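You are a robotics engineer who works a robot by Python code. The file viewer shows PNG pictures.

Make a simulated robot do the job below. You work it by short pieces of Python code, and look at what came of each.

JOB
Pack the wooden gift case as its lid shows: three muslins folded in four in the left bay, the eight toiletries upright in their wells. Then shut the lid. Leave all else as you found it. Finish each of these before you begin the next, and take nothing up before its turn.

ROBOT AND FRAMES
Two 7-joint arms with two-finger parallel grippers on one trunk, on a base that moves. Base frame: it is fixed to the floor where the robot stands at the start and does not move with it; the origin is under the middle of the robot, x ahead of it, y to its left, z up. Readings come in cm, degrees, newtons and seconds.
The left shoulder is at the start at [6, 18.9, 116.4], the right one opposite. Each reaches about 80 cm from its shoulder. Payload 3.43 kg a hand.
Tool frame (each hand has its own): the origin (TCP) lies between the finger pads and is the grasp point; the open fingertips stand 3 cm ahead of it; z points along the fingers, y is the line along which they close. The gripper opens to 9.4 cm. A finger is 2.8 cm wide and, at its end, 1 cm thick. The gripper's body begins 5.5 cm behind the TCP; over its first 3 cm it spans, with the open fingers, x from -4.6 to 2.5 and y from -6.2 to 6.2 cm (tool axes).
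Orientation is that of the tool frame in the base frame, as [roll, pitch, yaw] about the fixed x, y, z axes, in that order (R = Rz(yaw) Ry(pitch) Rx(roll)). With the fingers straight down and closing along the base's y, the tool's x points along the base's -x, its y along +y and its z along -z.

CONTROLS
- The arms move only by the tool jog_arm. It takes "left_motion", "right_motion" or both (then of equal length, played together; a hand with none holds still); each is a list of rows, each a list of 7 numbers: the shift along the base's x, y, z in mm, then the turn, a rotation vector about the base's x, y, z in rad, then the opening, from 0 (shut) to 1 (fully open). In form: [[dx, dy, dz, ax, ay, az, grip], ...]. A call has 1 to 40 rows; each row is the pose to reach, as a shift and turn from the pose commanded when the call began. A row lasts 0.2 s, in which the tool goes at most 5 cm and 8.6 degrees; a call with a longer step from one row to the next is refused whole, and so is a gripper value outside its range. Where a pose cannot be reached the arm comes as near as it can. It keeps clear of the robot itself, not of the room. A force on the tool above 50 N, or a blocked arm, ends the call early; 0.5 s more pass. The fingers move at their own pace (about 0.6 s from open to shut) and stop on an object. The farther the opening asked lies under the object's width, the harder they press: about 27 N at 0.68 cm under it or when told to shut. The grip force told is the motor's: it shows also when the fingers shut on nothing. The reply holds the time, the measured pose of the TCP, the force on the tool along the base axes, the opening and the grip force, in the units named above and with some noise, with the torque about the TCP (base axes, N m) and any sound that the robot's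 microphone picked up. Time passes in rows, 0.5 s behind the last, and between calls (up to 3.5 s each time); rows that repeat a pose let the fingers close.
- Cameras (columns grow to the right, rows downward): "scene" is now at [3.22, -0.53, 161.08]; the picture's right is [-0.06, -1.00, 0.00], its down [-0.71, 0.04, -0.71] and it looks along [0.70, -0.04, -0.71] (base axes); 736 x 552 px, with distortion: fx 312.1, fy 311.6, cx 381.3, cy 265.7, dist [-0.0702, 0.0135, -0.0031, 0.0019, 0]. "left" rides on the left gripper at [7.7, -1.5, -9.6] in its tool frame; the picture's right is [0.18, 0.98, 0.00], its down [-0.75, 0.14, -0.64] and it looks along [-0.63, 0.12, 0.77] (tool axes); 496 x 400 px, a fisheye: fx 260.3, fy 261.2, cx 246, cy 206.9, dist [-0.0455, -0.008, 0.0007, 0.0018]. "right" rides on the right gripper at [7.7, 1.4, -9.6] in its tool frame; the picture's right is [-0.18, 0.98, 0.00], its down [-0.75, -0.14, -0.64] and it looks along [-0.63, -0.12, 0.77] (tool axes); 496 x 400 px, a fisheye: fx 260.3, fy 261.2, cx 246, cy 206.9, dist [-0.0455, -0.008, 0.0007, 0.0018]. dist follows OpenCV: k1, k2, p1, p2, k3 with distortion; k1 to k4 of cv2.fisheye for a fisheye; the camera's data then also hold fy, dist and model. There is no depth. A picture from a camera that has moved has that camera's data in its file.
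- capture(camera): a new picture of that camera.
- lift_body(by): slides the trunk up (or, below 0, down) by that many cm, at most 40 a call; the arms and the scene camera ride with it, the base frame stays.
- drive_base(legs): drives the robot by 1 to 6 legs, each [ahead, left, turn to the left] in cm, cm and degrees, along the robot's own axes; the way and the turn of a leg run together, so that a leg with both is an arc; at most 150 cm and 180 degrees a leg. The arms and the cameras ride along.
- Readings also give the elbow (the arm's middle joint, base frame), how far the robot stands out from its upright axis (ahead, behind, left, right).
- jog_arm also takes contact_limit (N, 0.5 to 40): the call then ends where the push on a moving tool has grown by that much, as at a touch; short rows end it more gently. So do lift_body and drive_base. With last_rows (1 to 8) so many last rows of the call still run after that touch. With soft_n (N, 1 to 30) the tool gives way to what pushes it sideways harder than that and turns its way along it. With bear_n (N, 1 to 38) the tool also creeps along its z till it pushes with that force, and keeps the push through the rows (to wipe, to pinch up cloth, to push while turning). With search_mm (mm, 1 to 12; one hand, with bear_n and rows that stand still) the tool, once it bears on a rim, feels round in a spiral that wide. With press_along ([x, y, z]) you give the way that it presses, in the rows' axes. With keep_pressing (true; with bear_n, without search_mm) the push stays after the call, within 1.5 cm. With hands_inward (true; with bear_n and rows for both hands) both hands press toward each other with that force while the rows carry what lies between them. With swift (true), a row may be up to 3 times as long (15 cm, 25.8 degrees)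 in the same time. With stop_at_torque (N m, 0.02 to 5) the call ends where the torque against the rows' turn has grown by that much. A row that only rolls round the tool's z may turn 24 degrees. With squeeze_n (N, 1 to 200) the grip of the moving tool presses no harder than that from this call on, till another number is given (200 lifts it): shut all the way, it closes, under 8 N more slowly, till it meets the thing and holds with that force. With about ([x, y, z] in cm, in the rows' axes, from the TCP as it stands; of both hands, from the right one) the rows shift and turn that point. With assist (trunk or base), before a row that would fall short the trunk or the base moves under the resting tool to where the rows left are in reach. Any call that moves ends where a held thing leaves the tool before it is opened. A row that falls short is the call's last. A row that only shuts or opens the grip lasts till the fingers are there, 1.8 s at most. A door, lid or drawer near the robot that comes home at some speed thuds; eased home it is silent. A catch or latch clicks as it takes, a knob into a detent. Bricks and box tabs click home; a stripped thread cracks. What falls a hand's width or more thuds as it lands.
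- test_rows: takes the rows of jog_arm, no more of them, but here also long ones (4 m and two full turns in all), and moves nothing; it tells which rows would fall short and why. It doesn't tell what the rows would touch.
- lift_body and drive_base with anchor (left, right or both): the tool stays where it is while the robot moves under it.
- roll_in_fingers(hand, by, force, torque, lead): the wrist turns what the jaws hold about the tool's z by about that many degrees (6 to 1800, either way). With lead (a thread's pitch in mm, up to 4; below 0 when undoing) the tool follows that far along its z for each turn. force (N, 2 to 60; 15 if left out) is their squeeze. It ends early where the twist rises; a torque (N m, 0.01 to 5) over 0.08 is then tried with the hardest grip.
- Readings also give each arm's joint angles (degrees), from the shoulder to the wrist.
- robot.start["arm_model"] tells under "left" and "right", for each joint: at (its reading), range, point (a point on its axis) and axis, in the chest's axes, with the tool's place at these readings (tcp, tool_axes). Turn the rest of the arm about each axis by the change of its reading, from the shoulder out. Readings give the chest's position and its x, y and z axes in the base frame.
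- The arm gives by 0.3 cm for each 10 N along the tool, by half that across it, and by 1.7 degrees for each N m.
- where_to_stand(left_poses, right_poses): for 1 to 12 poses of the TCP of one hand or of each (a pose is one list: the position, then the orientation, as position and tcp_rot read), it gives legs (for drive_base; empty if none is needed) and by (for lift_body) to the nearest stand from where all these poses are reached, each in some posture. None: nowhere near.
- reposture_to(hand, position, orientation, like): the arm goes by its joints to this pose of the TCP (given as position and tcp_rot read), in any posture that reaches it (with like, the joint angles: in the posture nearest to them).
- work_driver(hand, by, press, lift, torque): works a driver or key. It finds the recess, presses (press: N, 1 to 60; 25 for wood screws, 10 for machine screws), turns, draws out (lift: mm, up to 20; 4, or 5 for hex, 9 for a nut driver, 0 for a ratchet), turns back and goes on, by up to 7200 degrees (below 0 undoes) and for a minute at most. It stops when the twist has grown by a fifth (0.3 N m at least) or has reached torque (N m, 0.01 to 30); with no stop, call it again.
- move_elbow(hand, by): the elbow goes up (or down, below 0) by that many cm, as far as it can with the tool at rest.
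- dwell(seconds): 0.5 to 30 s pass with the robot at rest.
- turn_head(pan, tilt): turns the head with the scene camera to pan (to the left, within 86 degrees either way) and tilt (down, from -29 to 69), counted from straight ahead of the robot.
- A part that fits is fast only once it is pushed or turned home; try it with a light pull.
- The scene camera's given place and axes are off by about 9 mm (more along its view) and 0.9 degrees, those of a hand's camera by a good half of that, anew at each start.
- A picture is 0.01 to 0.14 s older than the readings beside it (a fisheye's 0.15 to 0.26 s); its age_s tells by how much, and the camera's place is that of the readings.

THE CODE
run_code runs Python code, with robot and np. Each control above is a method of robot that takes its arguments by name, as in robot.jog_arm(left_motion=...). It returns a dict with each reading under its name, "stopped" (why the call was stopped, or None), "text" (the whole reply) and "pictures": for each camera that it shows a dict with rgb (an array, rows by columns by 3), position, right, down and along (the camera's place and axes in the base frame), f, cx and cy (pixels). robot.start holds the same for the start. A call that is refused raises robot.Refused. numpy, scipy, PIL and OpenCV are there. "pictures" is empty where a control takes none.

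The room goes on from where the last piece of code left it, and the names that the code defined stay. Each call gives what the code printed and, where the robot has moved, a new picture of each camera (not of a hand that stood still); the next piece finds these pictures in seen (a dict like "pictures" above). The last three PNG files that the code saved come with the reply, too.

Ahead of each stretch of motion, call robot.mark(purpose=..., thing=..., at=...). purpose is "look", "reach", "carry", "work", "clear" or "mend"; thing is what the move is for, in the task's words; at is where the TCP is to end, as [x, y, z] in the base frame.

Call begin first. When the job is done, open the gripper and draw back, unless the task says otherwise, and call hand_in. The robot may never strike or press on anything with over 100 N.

Request:
begin()

```text
The code runs in /workdir/runs/start0.
time: 0.0
left_position: [47.76, 23.31, 109.64]
left_tcp_rot: [-180.0, 0.3, 179.9]
left_wrist_force: [0.0, 0.0, 0.0]
left_wrist_torque: [0.0, 0.0, 0.0]
left_gripper_width: 9.39
left_gripper_force: 0.1
left_joint angles: [6.0, 23.0, 8.7, 93.0, 0.0, 55.0, -6.1]
left_elbow: [23.41, 20.72, 142.79]
right_position: [32.27, -12.52, 109.93]
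right_tcp_rot: [179.9, -0.3, -179.9]
right_wrist_force: [0.0, 0.0, 0.0]
right_wrist_torque: [0.0, 0.0, 0.0]
right_gripper_width: 9.39
right_gripper_force: 0.1
right_joint angles: [-13.5, -1.2, 10.3, 126.7, 0.2, 44.5, 13.3]
right_elbow: [11.39, -17.59, 147.41]
trunk travel left (down, up): [-73.6, 25.4]
robot x, y, heading: [0.33, 0.24, -0.1]
stands out: [52.0, 23.0, 29.0, 27.0]
chest position: [0.14, 0.02, 116.4]
chest axes: [[1.0, 0.0, -0.0013], [0.0, 1.0, -0.0003], [0.0013, 0.0003, 1.0]]
head pan, tilt: [-3.6, 45.0]
at 0 s; pictures: scene, right, left
```

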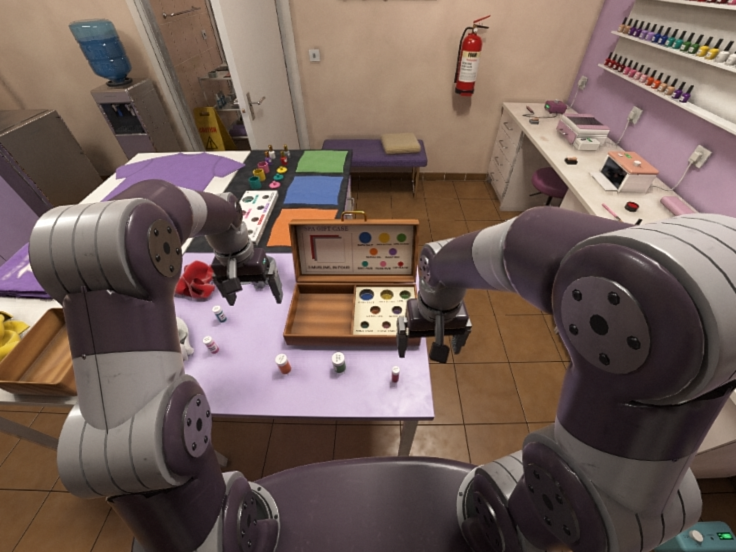

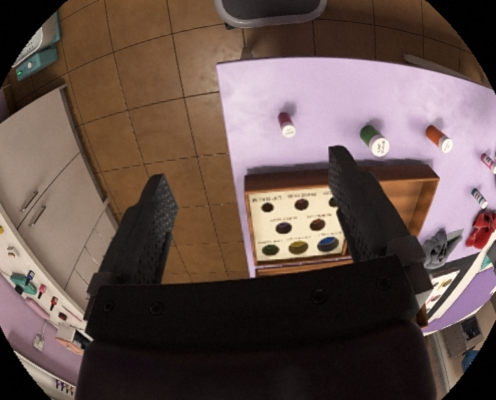

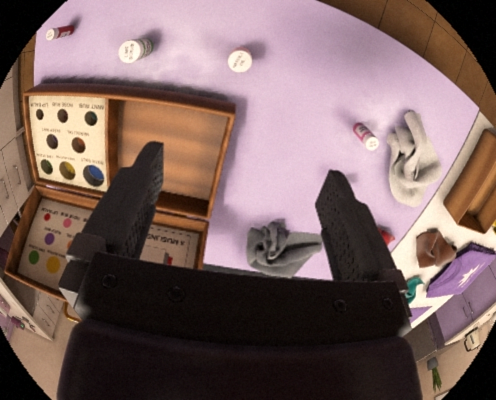

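```python
import cv2, json
from PIL import Image
print(robot.start.keys())
for k,v in robot.start['pictures'].items():
    print(k,{a:b for a,b in v.items() if a!='rgb'})
print(robot.start['arm_model'])
def crop(p,x0,y0,x1,y1,s,name,rot=False):
    im=p['rgb'] if isinstance(p,dict) else p
    c=im[y0:y1,x0:x1]
    c=cv2.resize(c,None,fx=s,fy=s,interpolation=cv2.INTER_CUBIC)
    if rot: c=c[::-1,::-1]
    Image.fromarray(np.ascontiguousarray(c)).save(name)
P=robot.start['pictures']
crop(P['scene'],270,200,440,350,7,'a.png')
crop(P['scene'],0,130,450,430,3,'b.png')
crop(P['left'],0,0,496,400,2.5,'c.png',True)
```

```text
dict_keys(['stopped', 'text', 'time', 'left_position', 'left_tcp_rot', 'left_wrist_force', 'left_wrist_torque', 'left_gripper_width', 'left_gripper_force', 'left_joint angles', 'left_elbow', 'right_position', 'right_tcp_rot', 'right_wrist_force', 'right_wrist_torque', 'right_gripper_width', 'right_gripper_force', 'right_joint angles', 'right_elbow', 'trunk travel left (down, up)', 'robot x, y, heading', 'stands out', 'chest position', 'chest axes', 'head pan, tilt', 'pictures', 'arm_model'])
scene {'position': array([  3.22,  -0.53, 161.08]), 'right': array([-6.30e-02, -9.98e-01,  3.00e-04]), 'down': array([-0.707 ,  0.0444, -0.7058]), 'along': array([ 0.7044, -0.0447, -0.7084]), 'f': 312.1, 'cx': 381.3, 'cy': 265.7, 'fy': 311.6, 'dist': array([-0.0702,  0.0135, -0.0031,  0.0019,  0.    ]), 'model': 'radial', 'age_s': 0.036}
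right {'position': array([ 24.61, -11.21, 119.58]), 'right': array([ 1.816e-01,  9.834e-01, -4.000e-04]), 'down': array([ 0.7582, -0.1398,  0.6369]), 'along': array([ 0.6262, -0.1159, -0.771 ]), 'f': 260.3, 'cx': 246.0, 'cy': 206.9, 'fy': 261.2, 'dist': array([-0.0455, -0.008 ,  0.0007,  0.0018]), 'model': 'fisheye', 'age_s': 0.176}
left {'position': array([ 39.96,  21.78, 119.26]), 'right': array([-1.838e-01,  9.829e-01, -6.000e-04]), 'down': array([0.7508, 0.1409, 0.6454]), 'along': array([ 0.6344,  0.1182, -0.7639]), 'f': 260.3, 'cx': 246.0, 'cy': 206.9, 'fy': 261.2, 'dist': array([-0.0455, -0.008 ,  0.0007,  0.0018]), 'model': 'fisheye', 'age_s': 0.193}
{'left': {'at': [6.01, 23.0, 8.66, 92.96, -0.01, 54.99, -6.07], 'range': [[-129.0, 129.0], [-18.0, 155.0], [-26.0, 95.0], [2.0, 147.0], [-164.0, 164.0], [-115.0, 55.0], [-172.0, 172.0]], 'point': [[5.87, 18.86, -9.95], [5.85, 18.85, 0.05], [12.0, 19.5, 14.67], [23.21, 20.68, 26.38], [32.26, 21.63, 24.33], [47.32, 23.22, 13.9], [47.38, 23.23, 6.9]], 'axis': [[-0.0013, -0.0003, 1.0], [-0.1047, 0.9945, 0.0001], [-0.1047, 0.9945, 0.0001], [-0.1047, 0.9945, 0.0001], [-0.8191, -0.0863, 0.5671], [-0.1046, 0.9945, 0.0003], [-0.0079, -0.0012, 1.0]], 'slides': [False, False, False, False, False, False, False], 'tcp': [47.49, 23.24, -6.6], 'tool_axes': [[-1.0, 0.0011, -0.0079], [0.0011, 1.0, 0.0012], [0.0079, 0.0012, -1.0]]}, 'right': {'at': [-13.51, -1.25, 10.3, 126.66, 0.23, 44.52, 13.26], 'range': [[-129.0, 129.0], [-18.0, 155.0], [-26.0, 95.0], [2.0, 147.0], [-164.0, 164.0], [-115.0, 55.0], [-172.0, 172.0]], 'point': [[5.87, -18.91, -9.96], [5.85, -18.91, 0.04], [5.5, -19.0, 15.91], [11.24, -17.62, 31.05], [19.53, -15.62, 27.29], [32.04, -12.62, 14.14], [32.01, -12.61, 7.14]], 'axis': [[0.0013, 0.0003, -1.0], [-0.2336, 0.9723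, 0.0], [-0.2336, 0.9723, 0.0], [-0.2336, 0.9723, 0.0], [0.6798, 0.1633, -0.715], [-0.2308, 0.973, 0.0027], [-0.0033, 0.002, -1.0]], 'slides': [False, False, False, False, False, False, False], 'tcp': [31.97, -12.58, -6.36], 'tool_axes': [[-1.0, -0.0015, 0.0033], [-0.0015, 1.0, 0.002], [-0.0033, 0.002, -1.0]]}}
at 0 s; pictures: a.png, b.png, c.png
```

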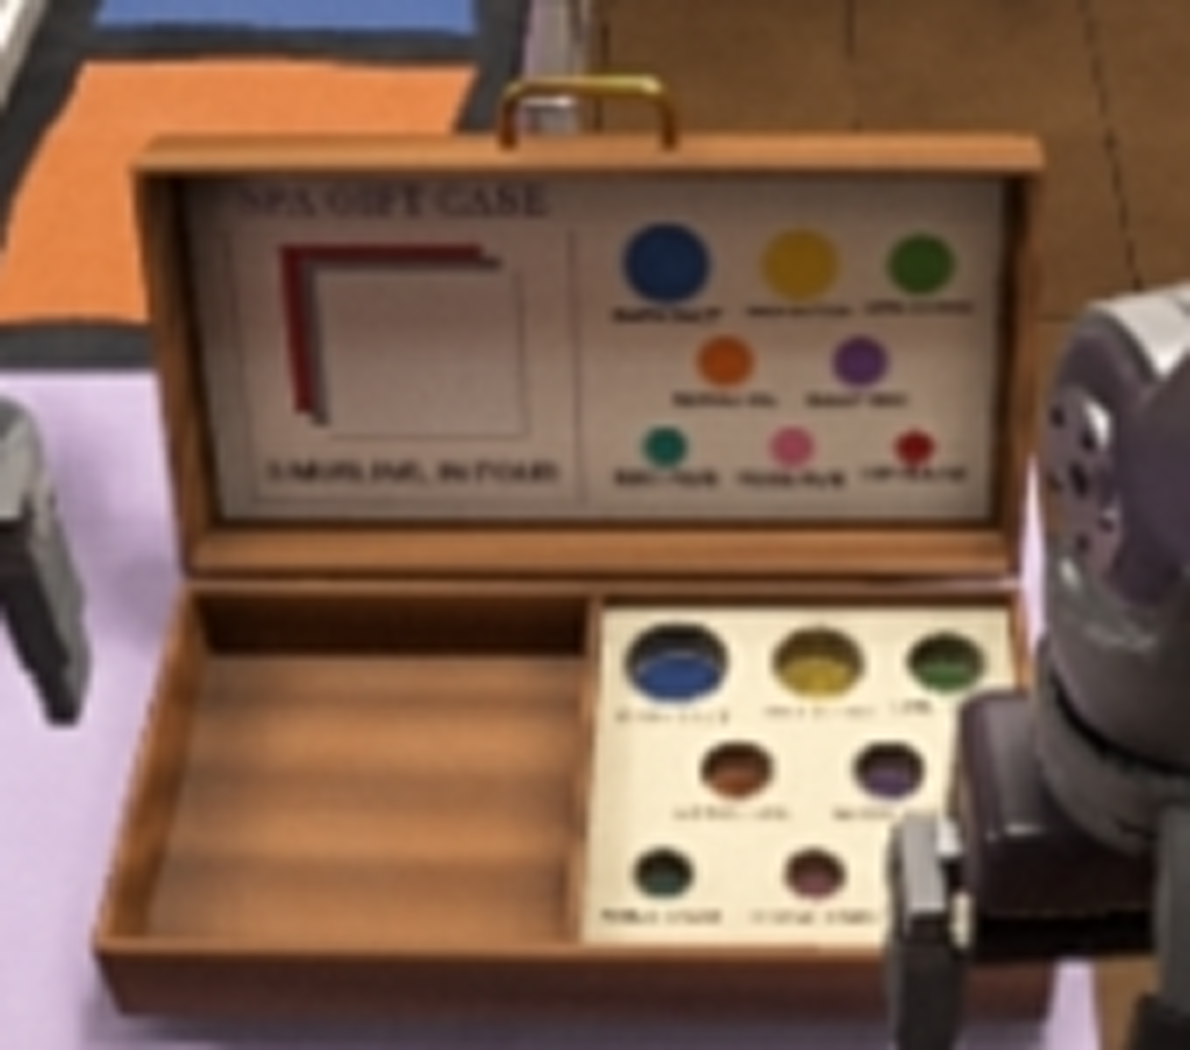

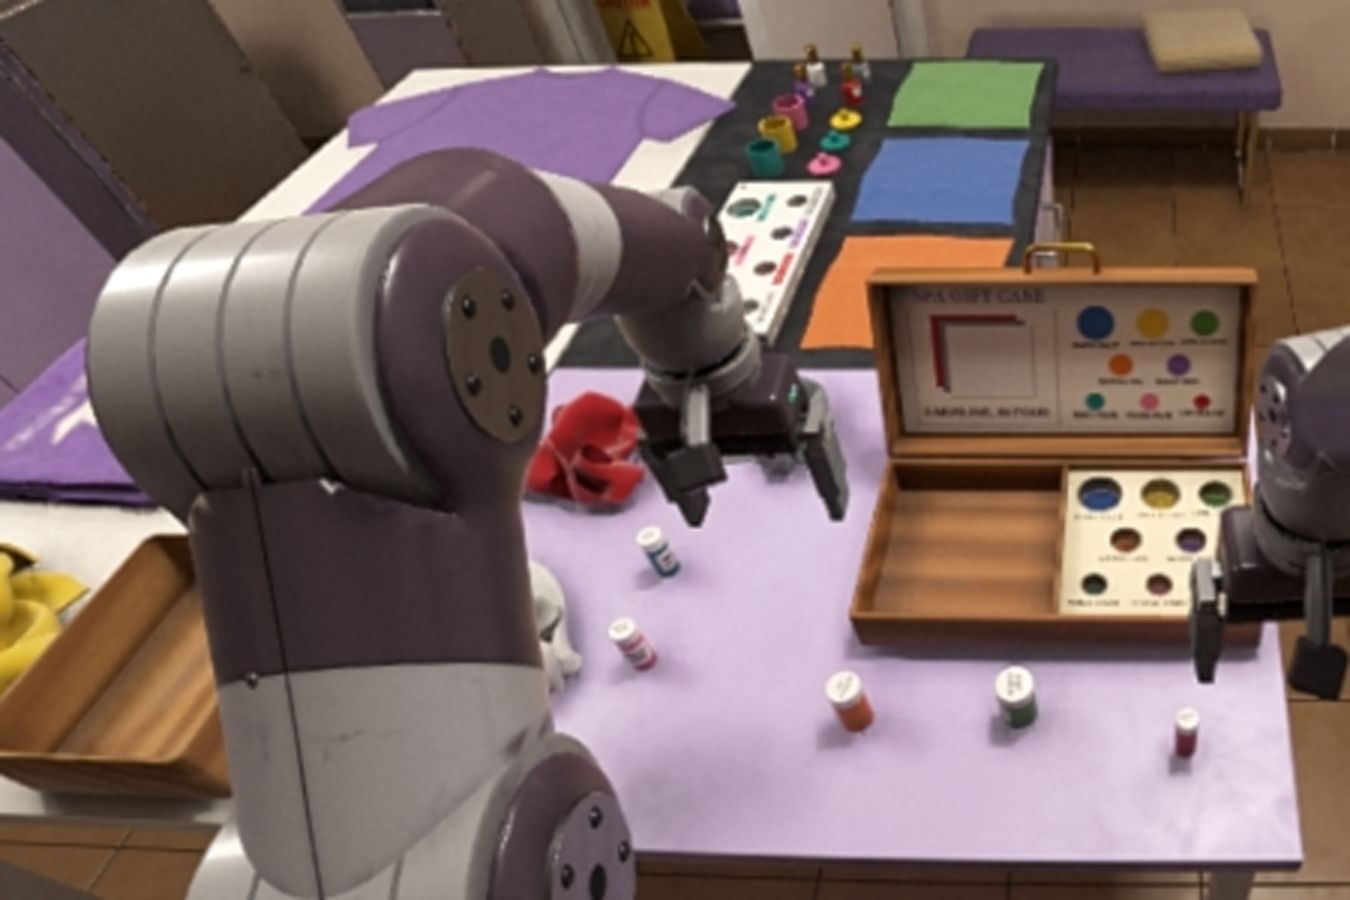

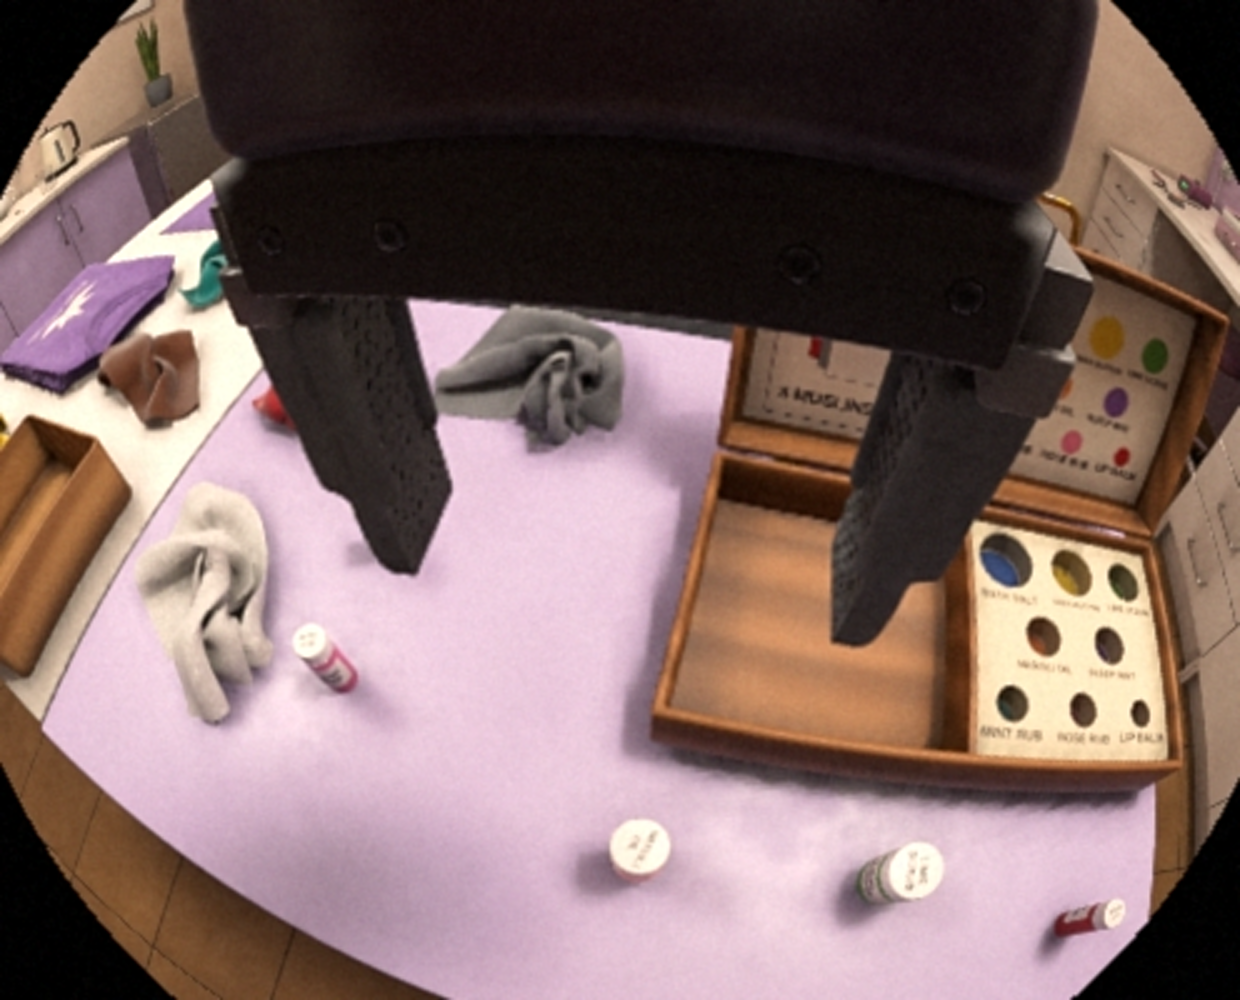

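```python
from scipy.spatial.transform import Rotation as Rot
def Kof(p): return np.array([[p['f'],0,p['cx']],[0,p['fy'],p['cy']],[0,0,1.]])
def Rof(p): return np.array([p['right'],p['down'],p['along']],float).T
def ray(p,uv):
    uv=np.array(uv,float).reshape(-1,1,2)
    if p['model']=='fisheye':
        n=cv2.fisheye.undistortPoints(uv,Kof(p),np.array(p['dist'],float).reshape(4,1)).reshape(-1,2)
    else:
        n=cv2.undistortPointsIter(uv,Kof(p),np.array(p['dist'],float),None,None,(3,50,1e-9)).reshape(-1,2)
    d=np.c_[n,np.ones(len(n))]@Rof(p).T
    return d/np.linalg.norm(d,axis=1,keepdims=True)
def onz(p,uv,z):
    d=ray(p,uv); o=np.array(p['position'],float)
    r=o+d*((z-o[2])/d[:,2:3])
    return r[0] if np.array(uv).ndim==1 else r
def proj(p,X):
    X=np.array(X,float); one=X.ndim==1; X=X.reshape(-1,3)
    c=(X-np.array(p['position']))@Rof(p)
    if p['model']=='fisheye':
        r=np.hypot(c[:,0],c[:,1])+1e-12; th=np.arctan2(r,c[:,2]); k=p['dist']
        td=th*(1+k[0]*th**2+k[1]*th**4+k[2]*th**6+k[3]*th**8)
        u=np.c_[p['f']*td*c[:,0]/r+p['cx'],p['fy']*td*c[:,1]/r+p['cy']]
    else:
        x=c[:,0]/c[:,2];y=c[:,1]/c[:,2];r2=x*x+y*y;k1,k2,p1,p2,k3=p['dist']
        g=1+k1*r2+k2*r2**2+k3*r2**3
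        u=np.c_[p['f']*(x*g+2*p1*x*y+p2*(r2+2*x*x))+p['cx'],p['fy']*(y*g+p1*(r2+2*y*y)+2*p2*x*y)+p['cy']]
    return u[0] if one else u
def tri(obs):
    A=np.zeros((3,3));b=np.zeros(3)
    for p,uv in obs:
        d=ray(p,uv)[0];M=np.eye(3)-np.outer(d,d);A+=M;b+=M@np.array(p['position'])
    X=np.linalg.solve(A,b)
    return X.round(2),[(proj(p,X)-uv).round(1) for p,uv in obs]
def ortho(p,z,x0,x1,y0,y1,s=12,name=None,grid=5):
    # up = +x, left = +y
    xs=np.arange(x1,x0,-1/s);ys=np.arange(y1,y0,-1/s)
    Y,X=np.meshgrid(ys,xs)
    u=proj(p,np.c_[X.ravel(),Y.ravel(),np.full(X.size,z)]).astype(np.float32).reshape(X.shape+(2,))
    im=cv2.remap(p['rgb'],u[...,0],u[...,1],cv2.INTER_CUBIC)
    raw=im.copy()
    if grid:
        ov=im.copy()
        for x in np.arange(np.ceil(x0/grid)*grid,x1,grid):
            r=int(round((x1-x)*s));cv2.line(ov,(0,r),(im.shape[1],r),(0,255,255),1)
        for y in np.arange(np.ceil(y0/grid)*grid,y1,grid):
            c=int(round((y1-y)*s));cv2.line(ov,(c,0),(c,im.shape[0]),(0,255,255),1)
        im=cv2.addWeighted(ov,.3,im,.7,0)
        for x in np.arange(np.ceil(x0/grid)*grid,x1,grid):
            cv2.putText(im,'%g'%x,(2,int((x1-x)*s)-2),0,.45,(255,255,0),1)
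        for y in np.arange(np.ceil(y0/grid)*grid,y1,grid):
            cv2.putText(im,'%g'%y,(int((y1-y)*s)+2,12),0,.45,(255,255,0),1)
    if name: Image.fromarray(im).save(name)
    return im
S0,L0,R0=P['scene'],P['left'],P['right']
def lc(u,v): return (496-u/2.5-.5,400-v/2.5-.5)
def sb(u,v): return (u/3-.5,130+v/3-.5)
def sa(u,v): return (270+u/7-.5,200+v/7-.5)
print('neroli top',tri([(S0,sb(845,688)),(L0,lc(640,848)),(R0,(446,145))]))
print('lime top',tri([(S0,sb(1015,683)),(L0,lc(917,870)),(R0,(380,147))]))
print('lip top',tri([(S0,sb(1187,718)),(L0,lc(1110,913)),(R0,(289,131))]))
print('table corner',tri([(S0,sb(1301,858)),(R0,(217,63))]))
print('case FL',tri([(S0,sa(95,945)),(L0,lc(652,712)),(R0,(439,178))]))
print('blue well',tri([(S0,sa(677,662)),(L0,lc(1006,560)),(R0,(328,244))]))
print('mint well',tri([(S0,sa(664,872)),(L0,lc(1012,703))]))
crop(R0,200,40,496,330,4,'a.png',True)
```

```text
neroli top (array([44.41, 22.4 , 86.07]), [array([3.7, 0.5]), array([5. , 0.8]), array([1.9, 1. ])])
lime top (array([44.16,  7.41, 85.99]), [array([3.7, 0.6]), array([ 3.5, -0.7]), array([3.6, 2. ])])
lip top (array([39.77, -7.23, 86.31]), [array([3.3, 0.7]), array([ 1.4, -0.9]), array([4.9, 2.1])])
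table corner (array([ 28.65, -15.33,  83.17]), [array([2.7, 0.3]), array([ 4.8, -0.1])])
case FL (array([52.29, 23.14, 85.45]), [array([3.7, 0.8]), array([4.7, 1.1]), array([1.8, 0.9])])
blue well (array([66.12, -0.81, 85.  ]), [array([3.3, 0.8]), array([ 2.1, -0.3]), array([3.5, 1.5])])
mint well (array([54.07,  1.03, 86.89]), [array([ 0.1, -0.5]), array([ 0.4, -0.9])])
at 0 s; pictures: a.png
```

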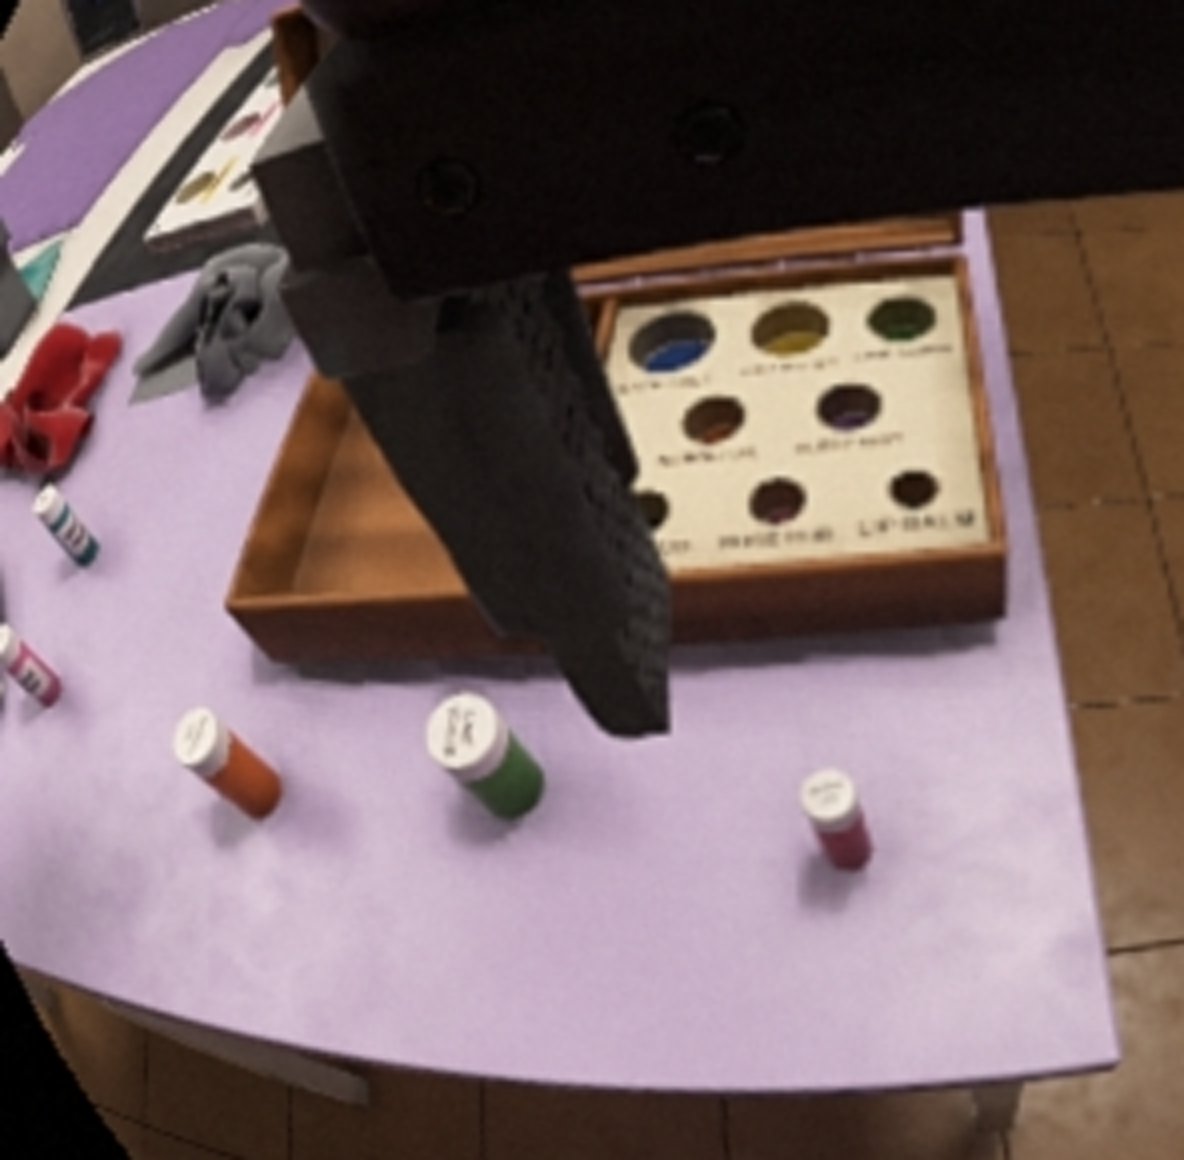

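```python
ortho(S0,79,20,100,-25,90,10,'a.png')
ortho(L0,79,20,100,-25,90,10,'b.png')
ortho(R0,79,20,100,-25,90,10,'c.png');
```

```text
at 0 s; pictures: a.png, b.png, c.png
```

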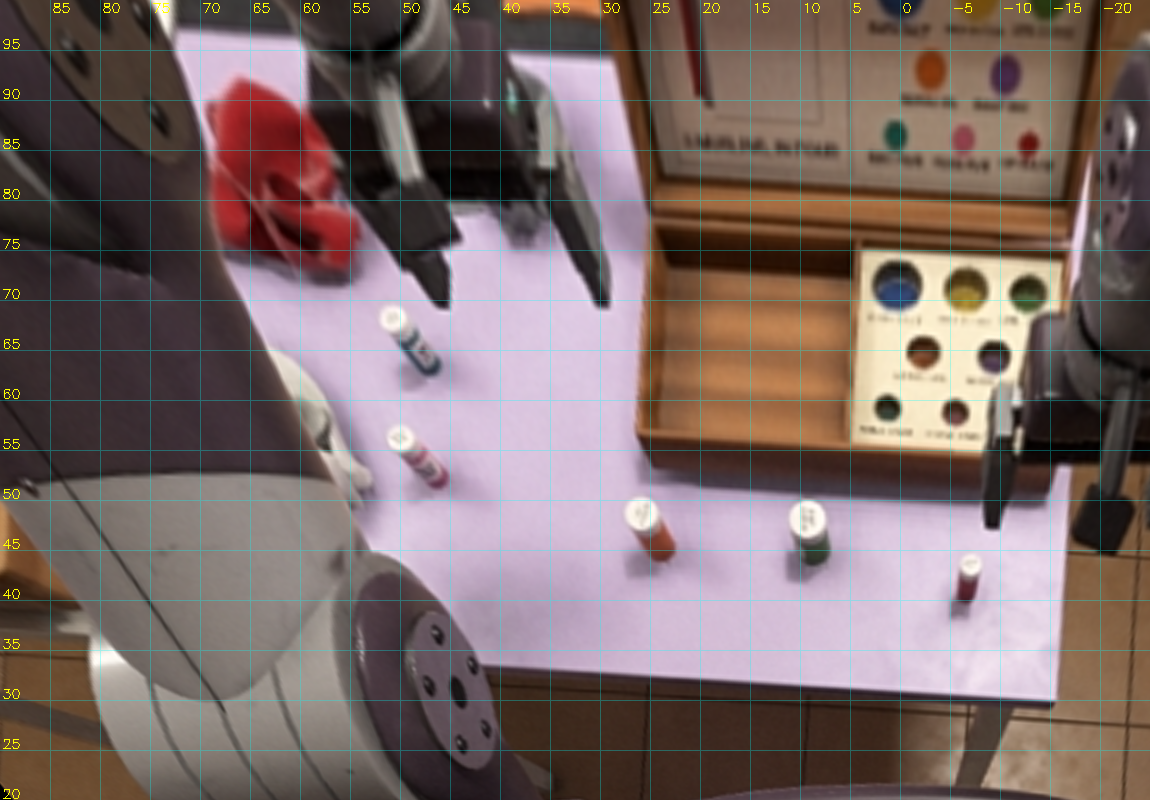

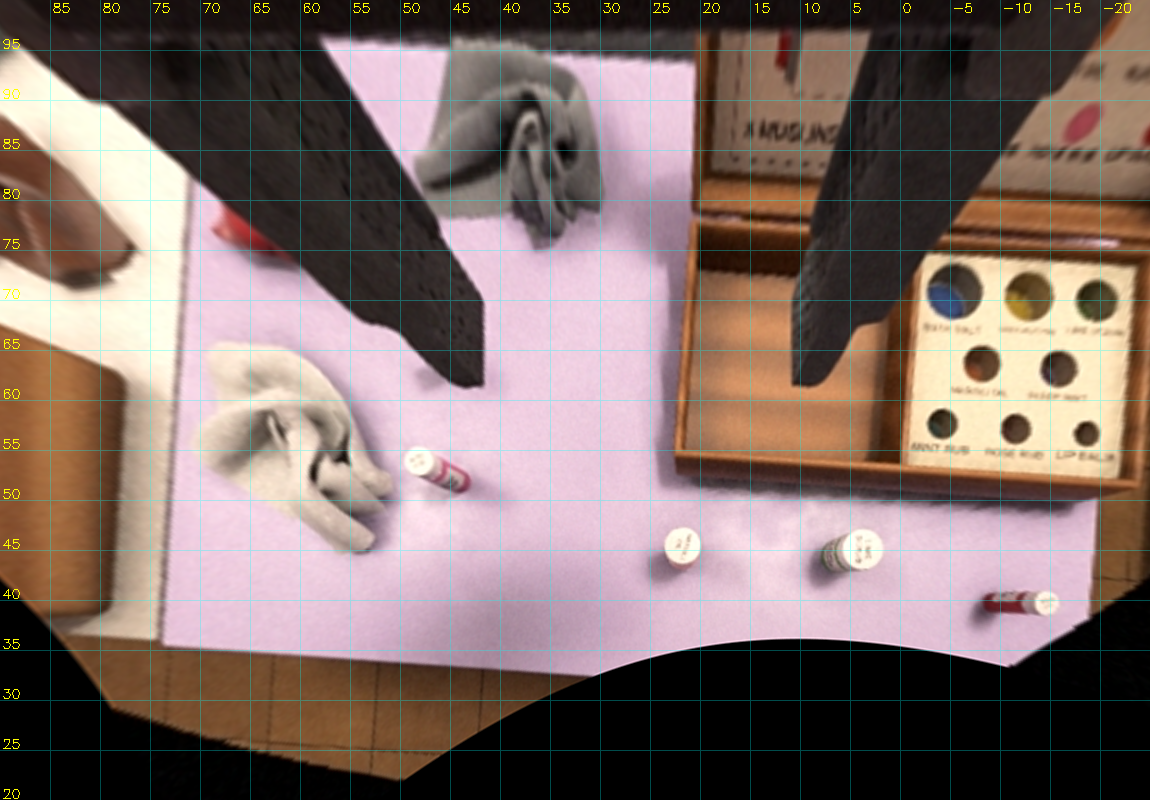

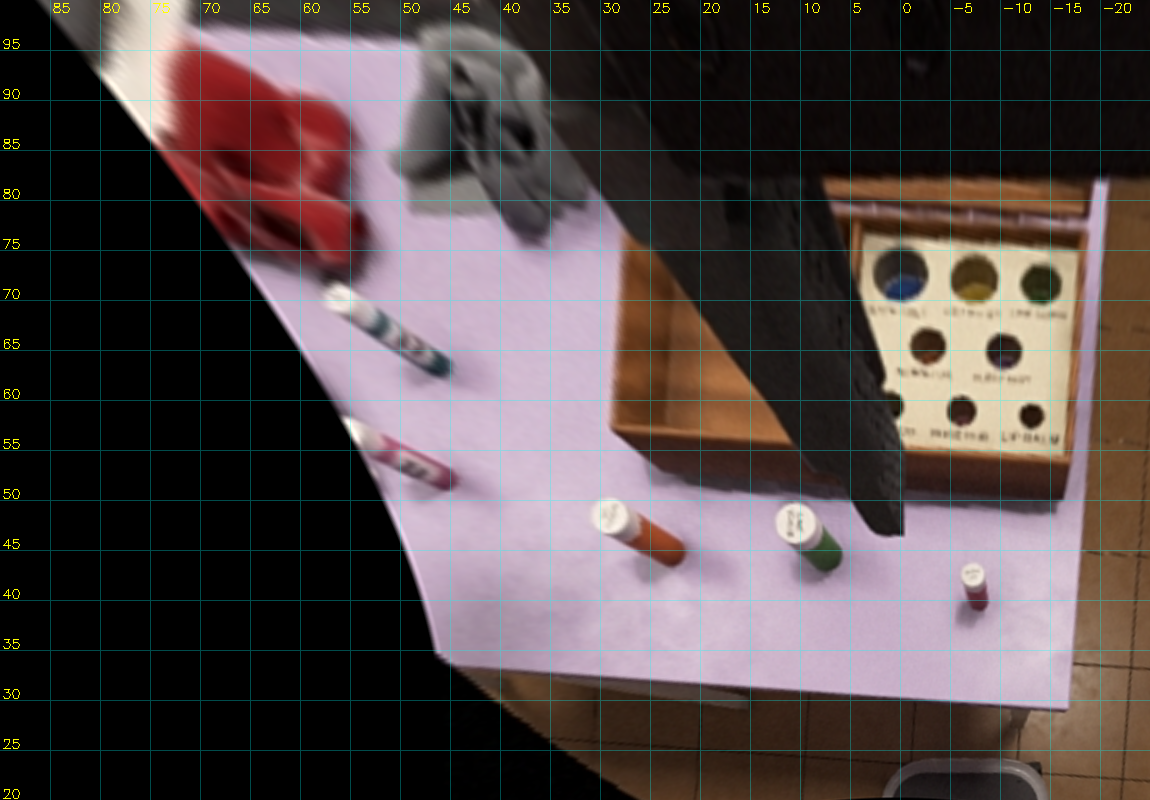

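```python
def rpy(R): return Rot.from_matrix(R).as_euler('xyz',degrees=True).round(1).tolist()
def tool(z,y):
    z=np.array(z,float);z/=np.linalg.norm(z);y=np.array(y,float);y-=z*(y@z);y/=np.linalg.norm(y)
    return np.c_[np.cross(y,z),y,z]
for x in (60,65,70,75,80,85,90):
  for y in (40,60):
    r=robot.where_to_stand(left_poses=[[x,y,83,180,0,180]])
    print(x,y,r['text'])
```

```text
60 40 legs: [[7.5, 7.5, 0.0], [0.0, 0.0, -15.0]]
by: 0.0
60 60 legs: [[15.0, 15.0, 0.0]]
by: -10.0
65 40 legs: [[15.0, 15.0, 0.0]]
by: 0.0
65 60 legs: [[22.5, 15.0, 0.0]]
by: 0.0
70 40 legs: [[22.5, 15.0, 0.0]]
by: 0.0
70 60 legs: [[22.5, 22.5, 0.0]]
by: 0.0
75 40 legs: [[22.5, 15.0, 0.0]]
by: -10.0
75 60 legs: [[30.0, 22.5, 0.0]]
by: 0.0
80 40 legs: [[30.0, 15.0, 0.0]]
by: 0.0
80 60 legs: [[37.5, 15.0, 0.0]]
by: 0.0
85 40 legs: [[37.5, 15.0, 0.0]]
by: 0.0
85 60 legs: [[37.5, 22.5, 0.0]]
by: 0.0
90 40 legs: [[37.5, 22.5, 0.0]]
by: 0.0
90 60 legs: [[37.5, 37.5, 0.0]]
by: 0.0
at 0 s; pictures: scene
```

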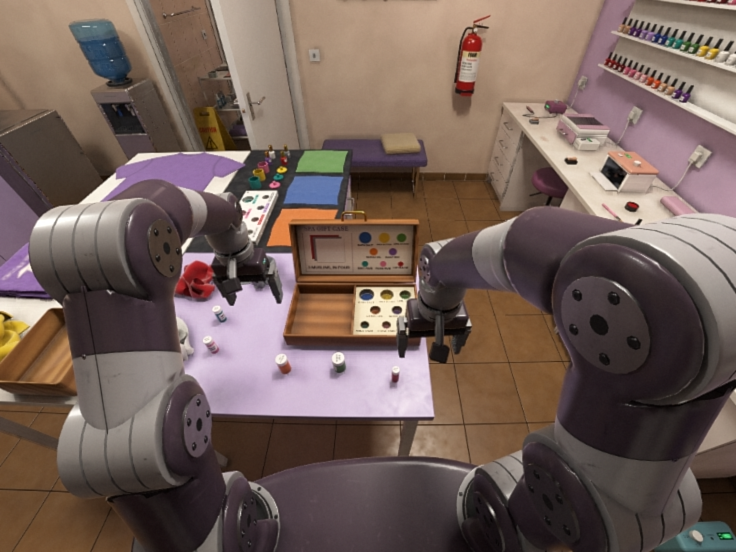

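```python
crop(S0,0,380,450,552,3,'a.png')
crop(R0,180,0,496,120,4,'b.png')
print(onz(S0,(222,462),0), onz(S0,(402,455),30),onz(S0,(410,422),75))
for z in (0,15,25,35): print(z,onz(R0,[(217,10),(325,8),(270,28)],z).round(1).tolist())
print(onz(R0,(407,58),0),onz(R0,(247,52),0))
```

```text
[39.79910423 70.92323232  0.        ] [ 32.4538235  -10.12694908  30.        ] [30.21133439 -9.78646324 75.        ]
0 [[11.7, -21.6, 0.0], [16.3, 25.8, 0.0], [24.9, -0.7, 0.0]]
15 [[13.3, -20.3, 15.0], [17.4, 21.1, 15.0], [24.8, -2.0, 15.0]]
25 [[14.4, -19.4, 25.0], [18.1, 18.0, 25.0], [24.8, -2.9, 25.0]]
35 [[15.5, -18.5, 35.0], [18.8, 15.0, 35.0], [24.8, -3.8, 35.0]]
[ 4.04747735e+01  6.89280220e+01 -1.42108547e-14] [ 34.90955721 -12.70360071   0.        ]
at 0 s; pictures: a.png, b.png
```

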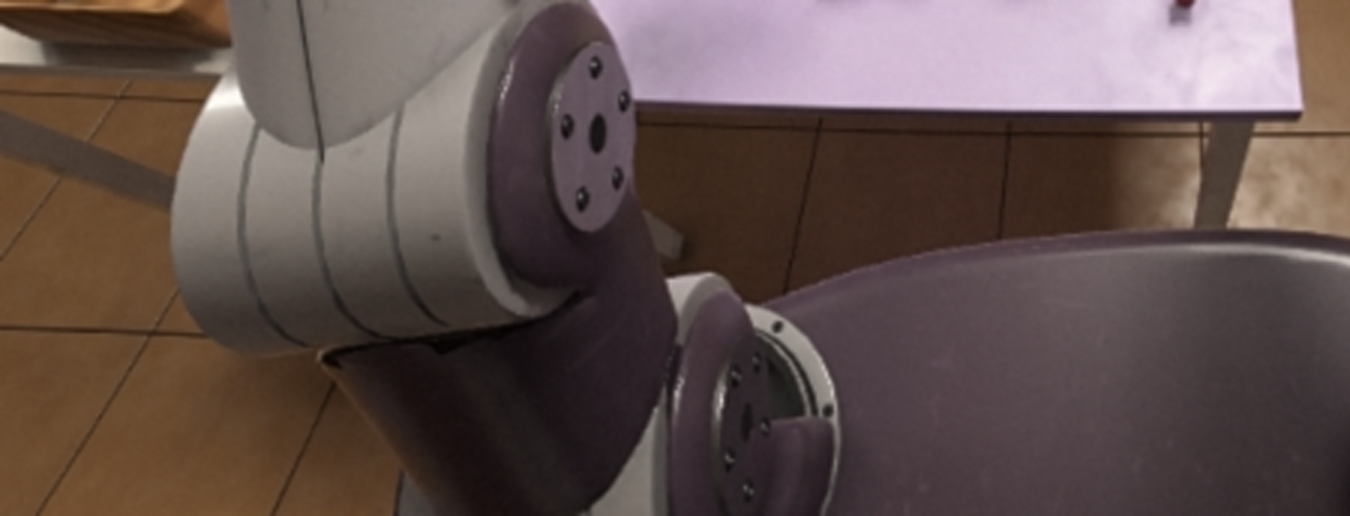

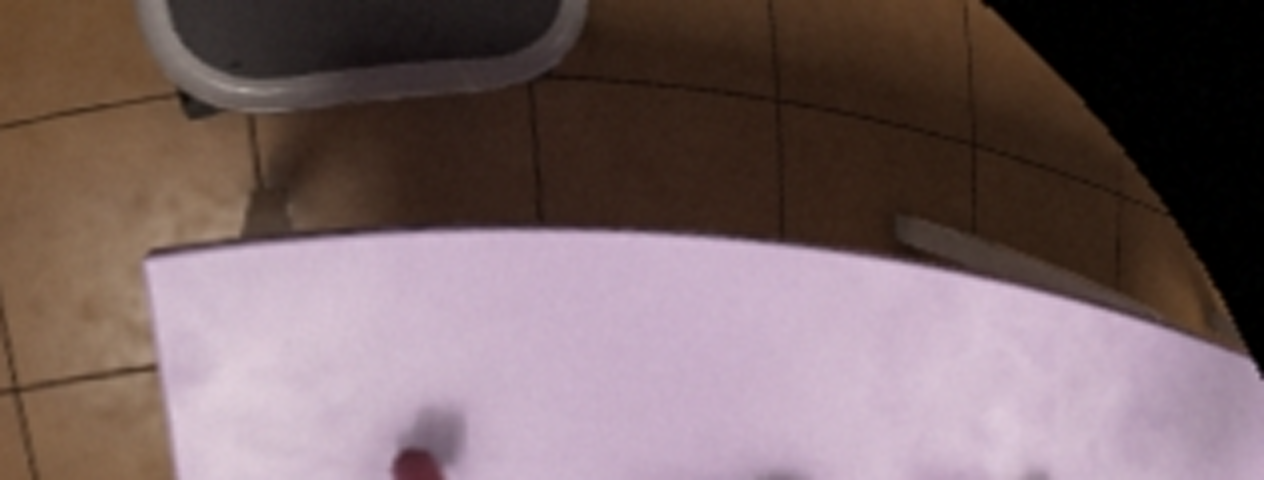

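```python
robot.mark(purpose="reach",thing="red muslin",at=[60,64,110])
r=robot.drive_base(legs=[[12,41,0]])
print(r['text'])
```

```text
time: 2.8
left_position: [59.85, 64.56, 109.72]
left_tcp_rot: [179.9, 0.3, 179.5]
left_wrist_force: [0.2, 0.0, 0.0]
left_wrist_torque: [0.0, 0.02, 0.0]
left_gripper_width: 9.39
left_gripper_force: 0.1
left_joint angles: [6.0, 23.0, 8.6, 92.9, 0.0, 55.1, -6.1]
left_elbow: [35.5, 62.38, 142.81]
right_position: [44.06, 28.88, 109.95]
right_tcp_rot: [179.8, -0.4, 179.6]
right_wrist_force: [-0.2, -0.1, -0.2]
right_wrist_torque: [0.01, -0.02, -0.01]
right_gripper_width: 9.39
right_gripper_force: 0.1
right_joint angles: [-13.6, -1.3, 10.3, 126.6, 0.2, 44.7, 13.4]
right_elbow: [23.2, 24.11, 147.5]
trunk travel left (down, up): [-73.6, 25.4]
robot x, y, heading: [12.01, 41.6, -0.2]
stands out: [52.0, 24.0, 29.0, 27.0]
chest position: [12.06, 41.64, 116.4]
chest axes: [[1.0, -0.0075, -0.0009], [0.0075, 1.0, 0.0015], [0.0009, -0.0015, 1.0]]
head pan, tilt: [-3.6, 45.0]
at 3 s; pictures: scene, right, left
```

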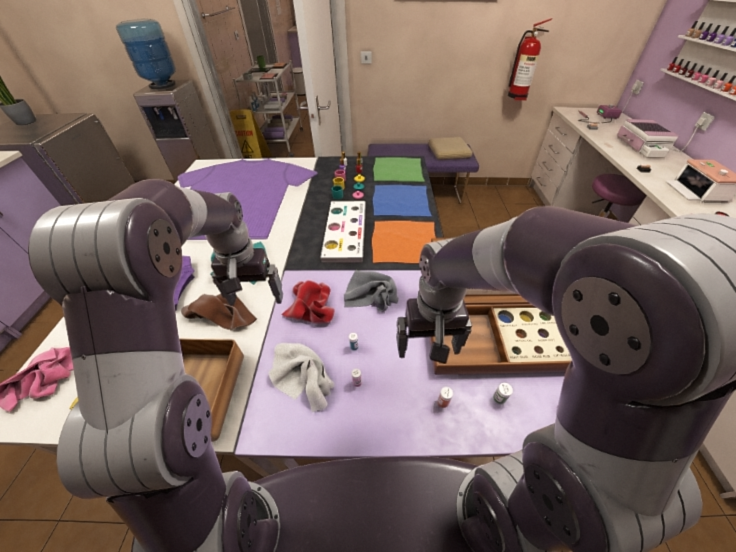

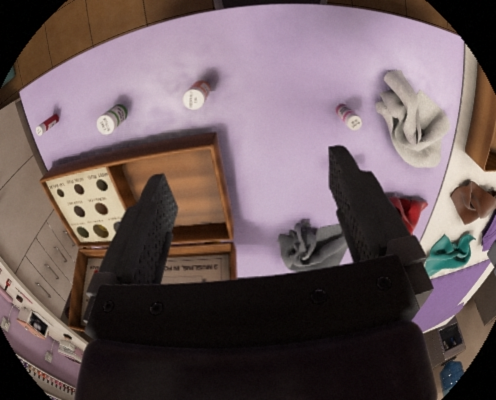

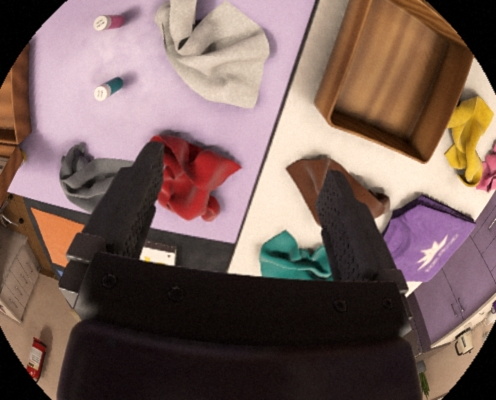

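```python
S1,L1,R1=seen['scene'],seen['left'],seen['right']
crop(S1,255,255,415,420,7,'a.png')
crop(L1,0,0,290,260,4.5,'b.png',True)
crop(R1,260,50,470,290,5,'c.png',True)
```

```text
at 3 s; pictures: a.png, b.png, c.png
```

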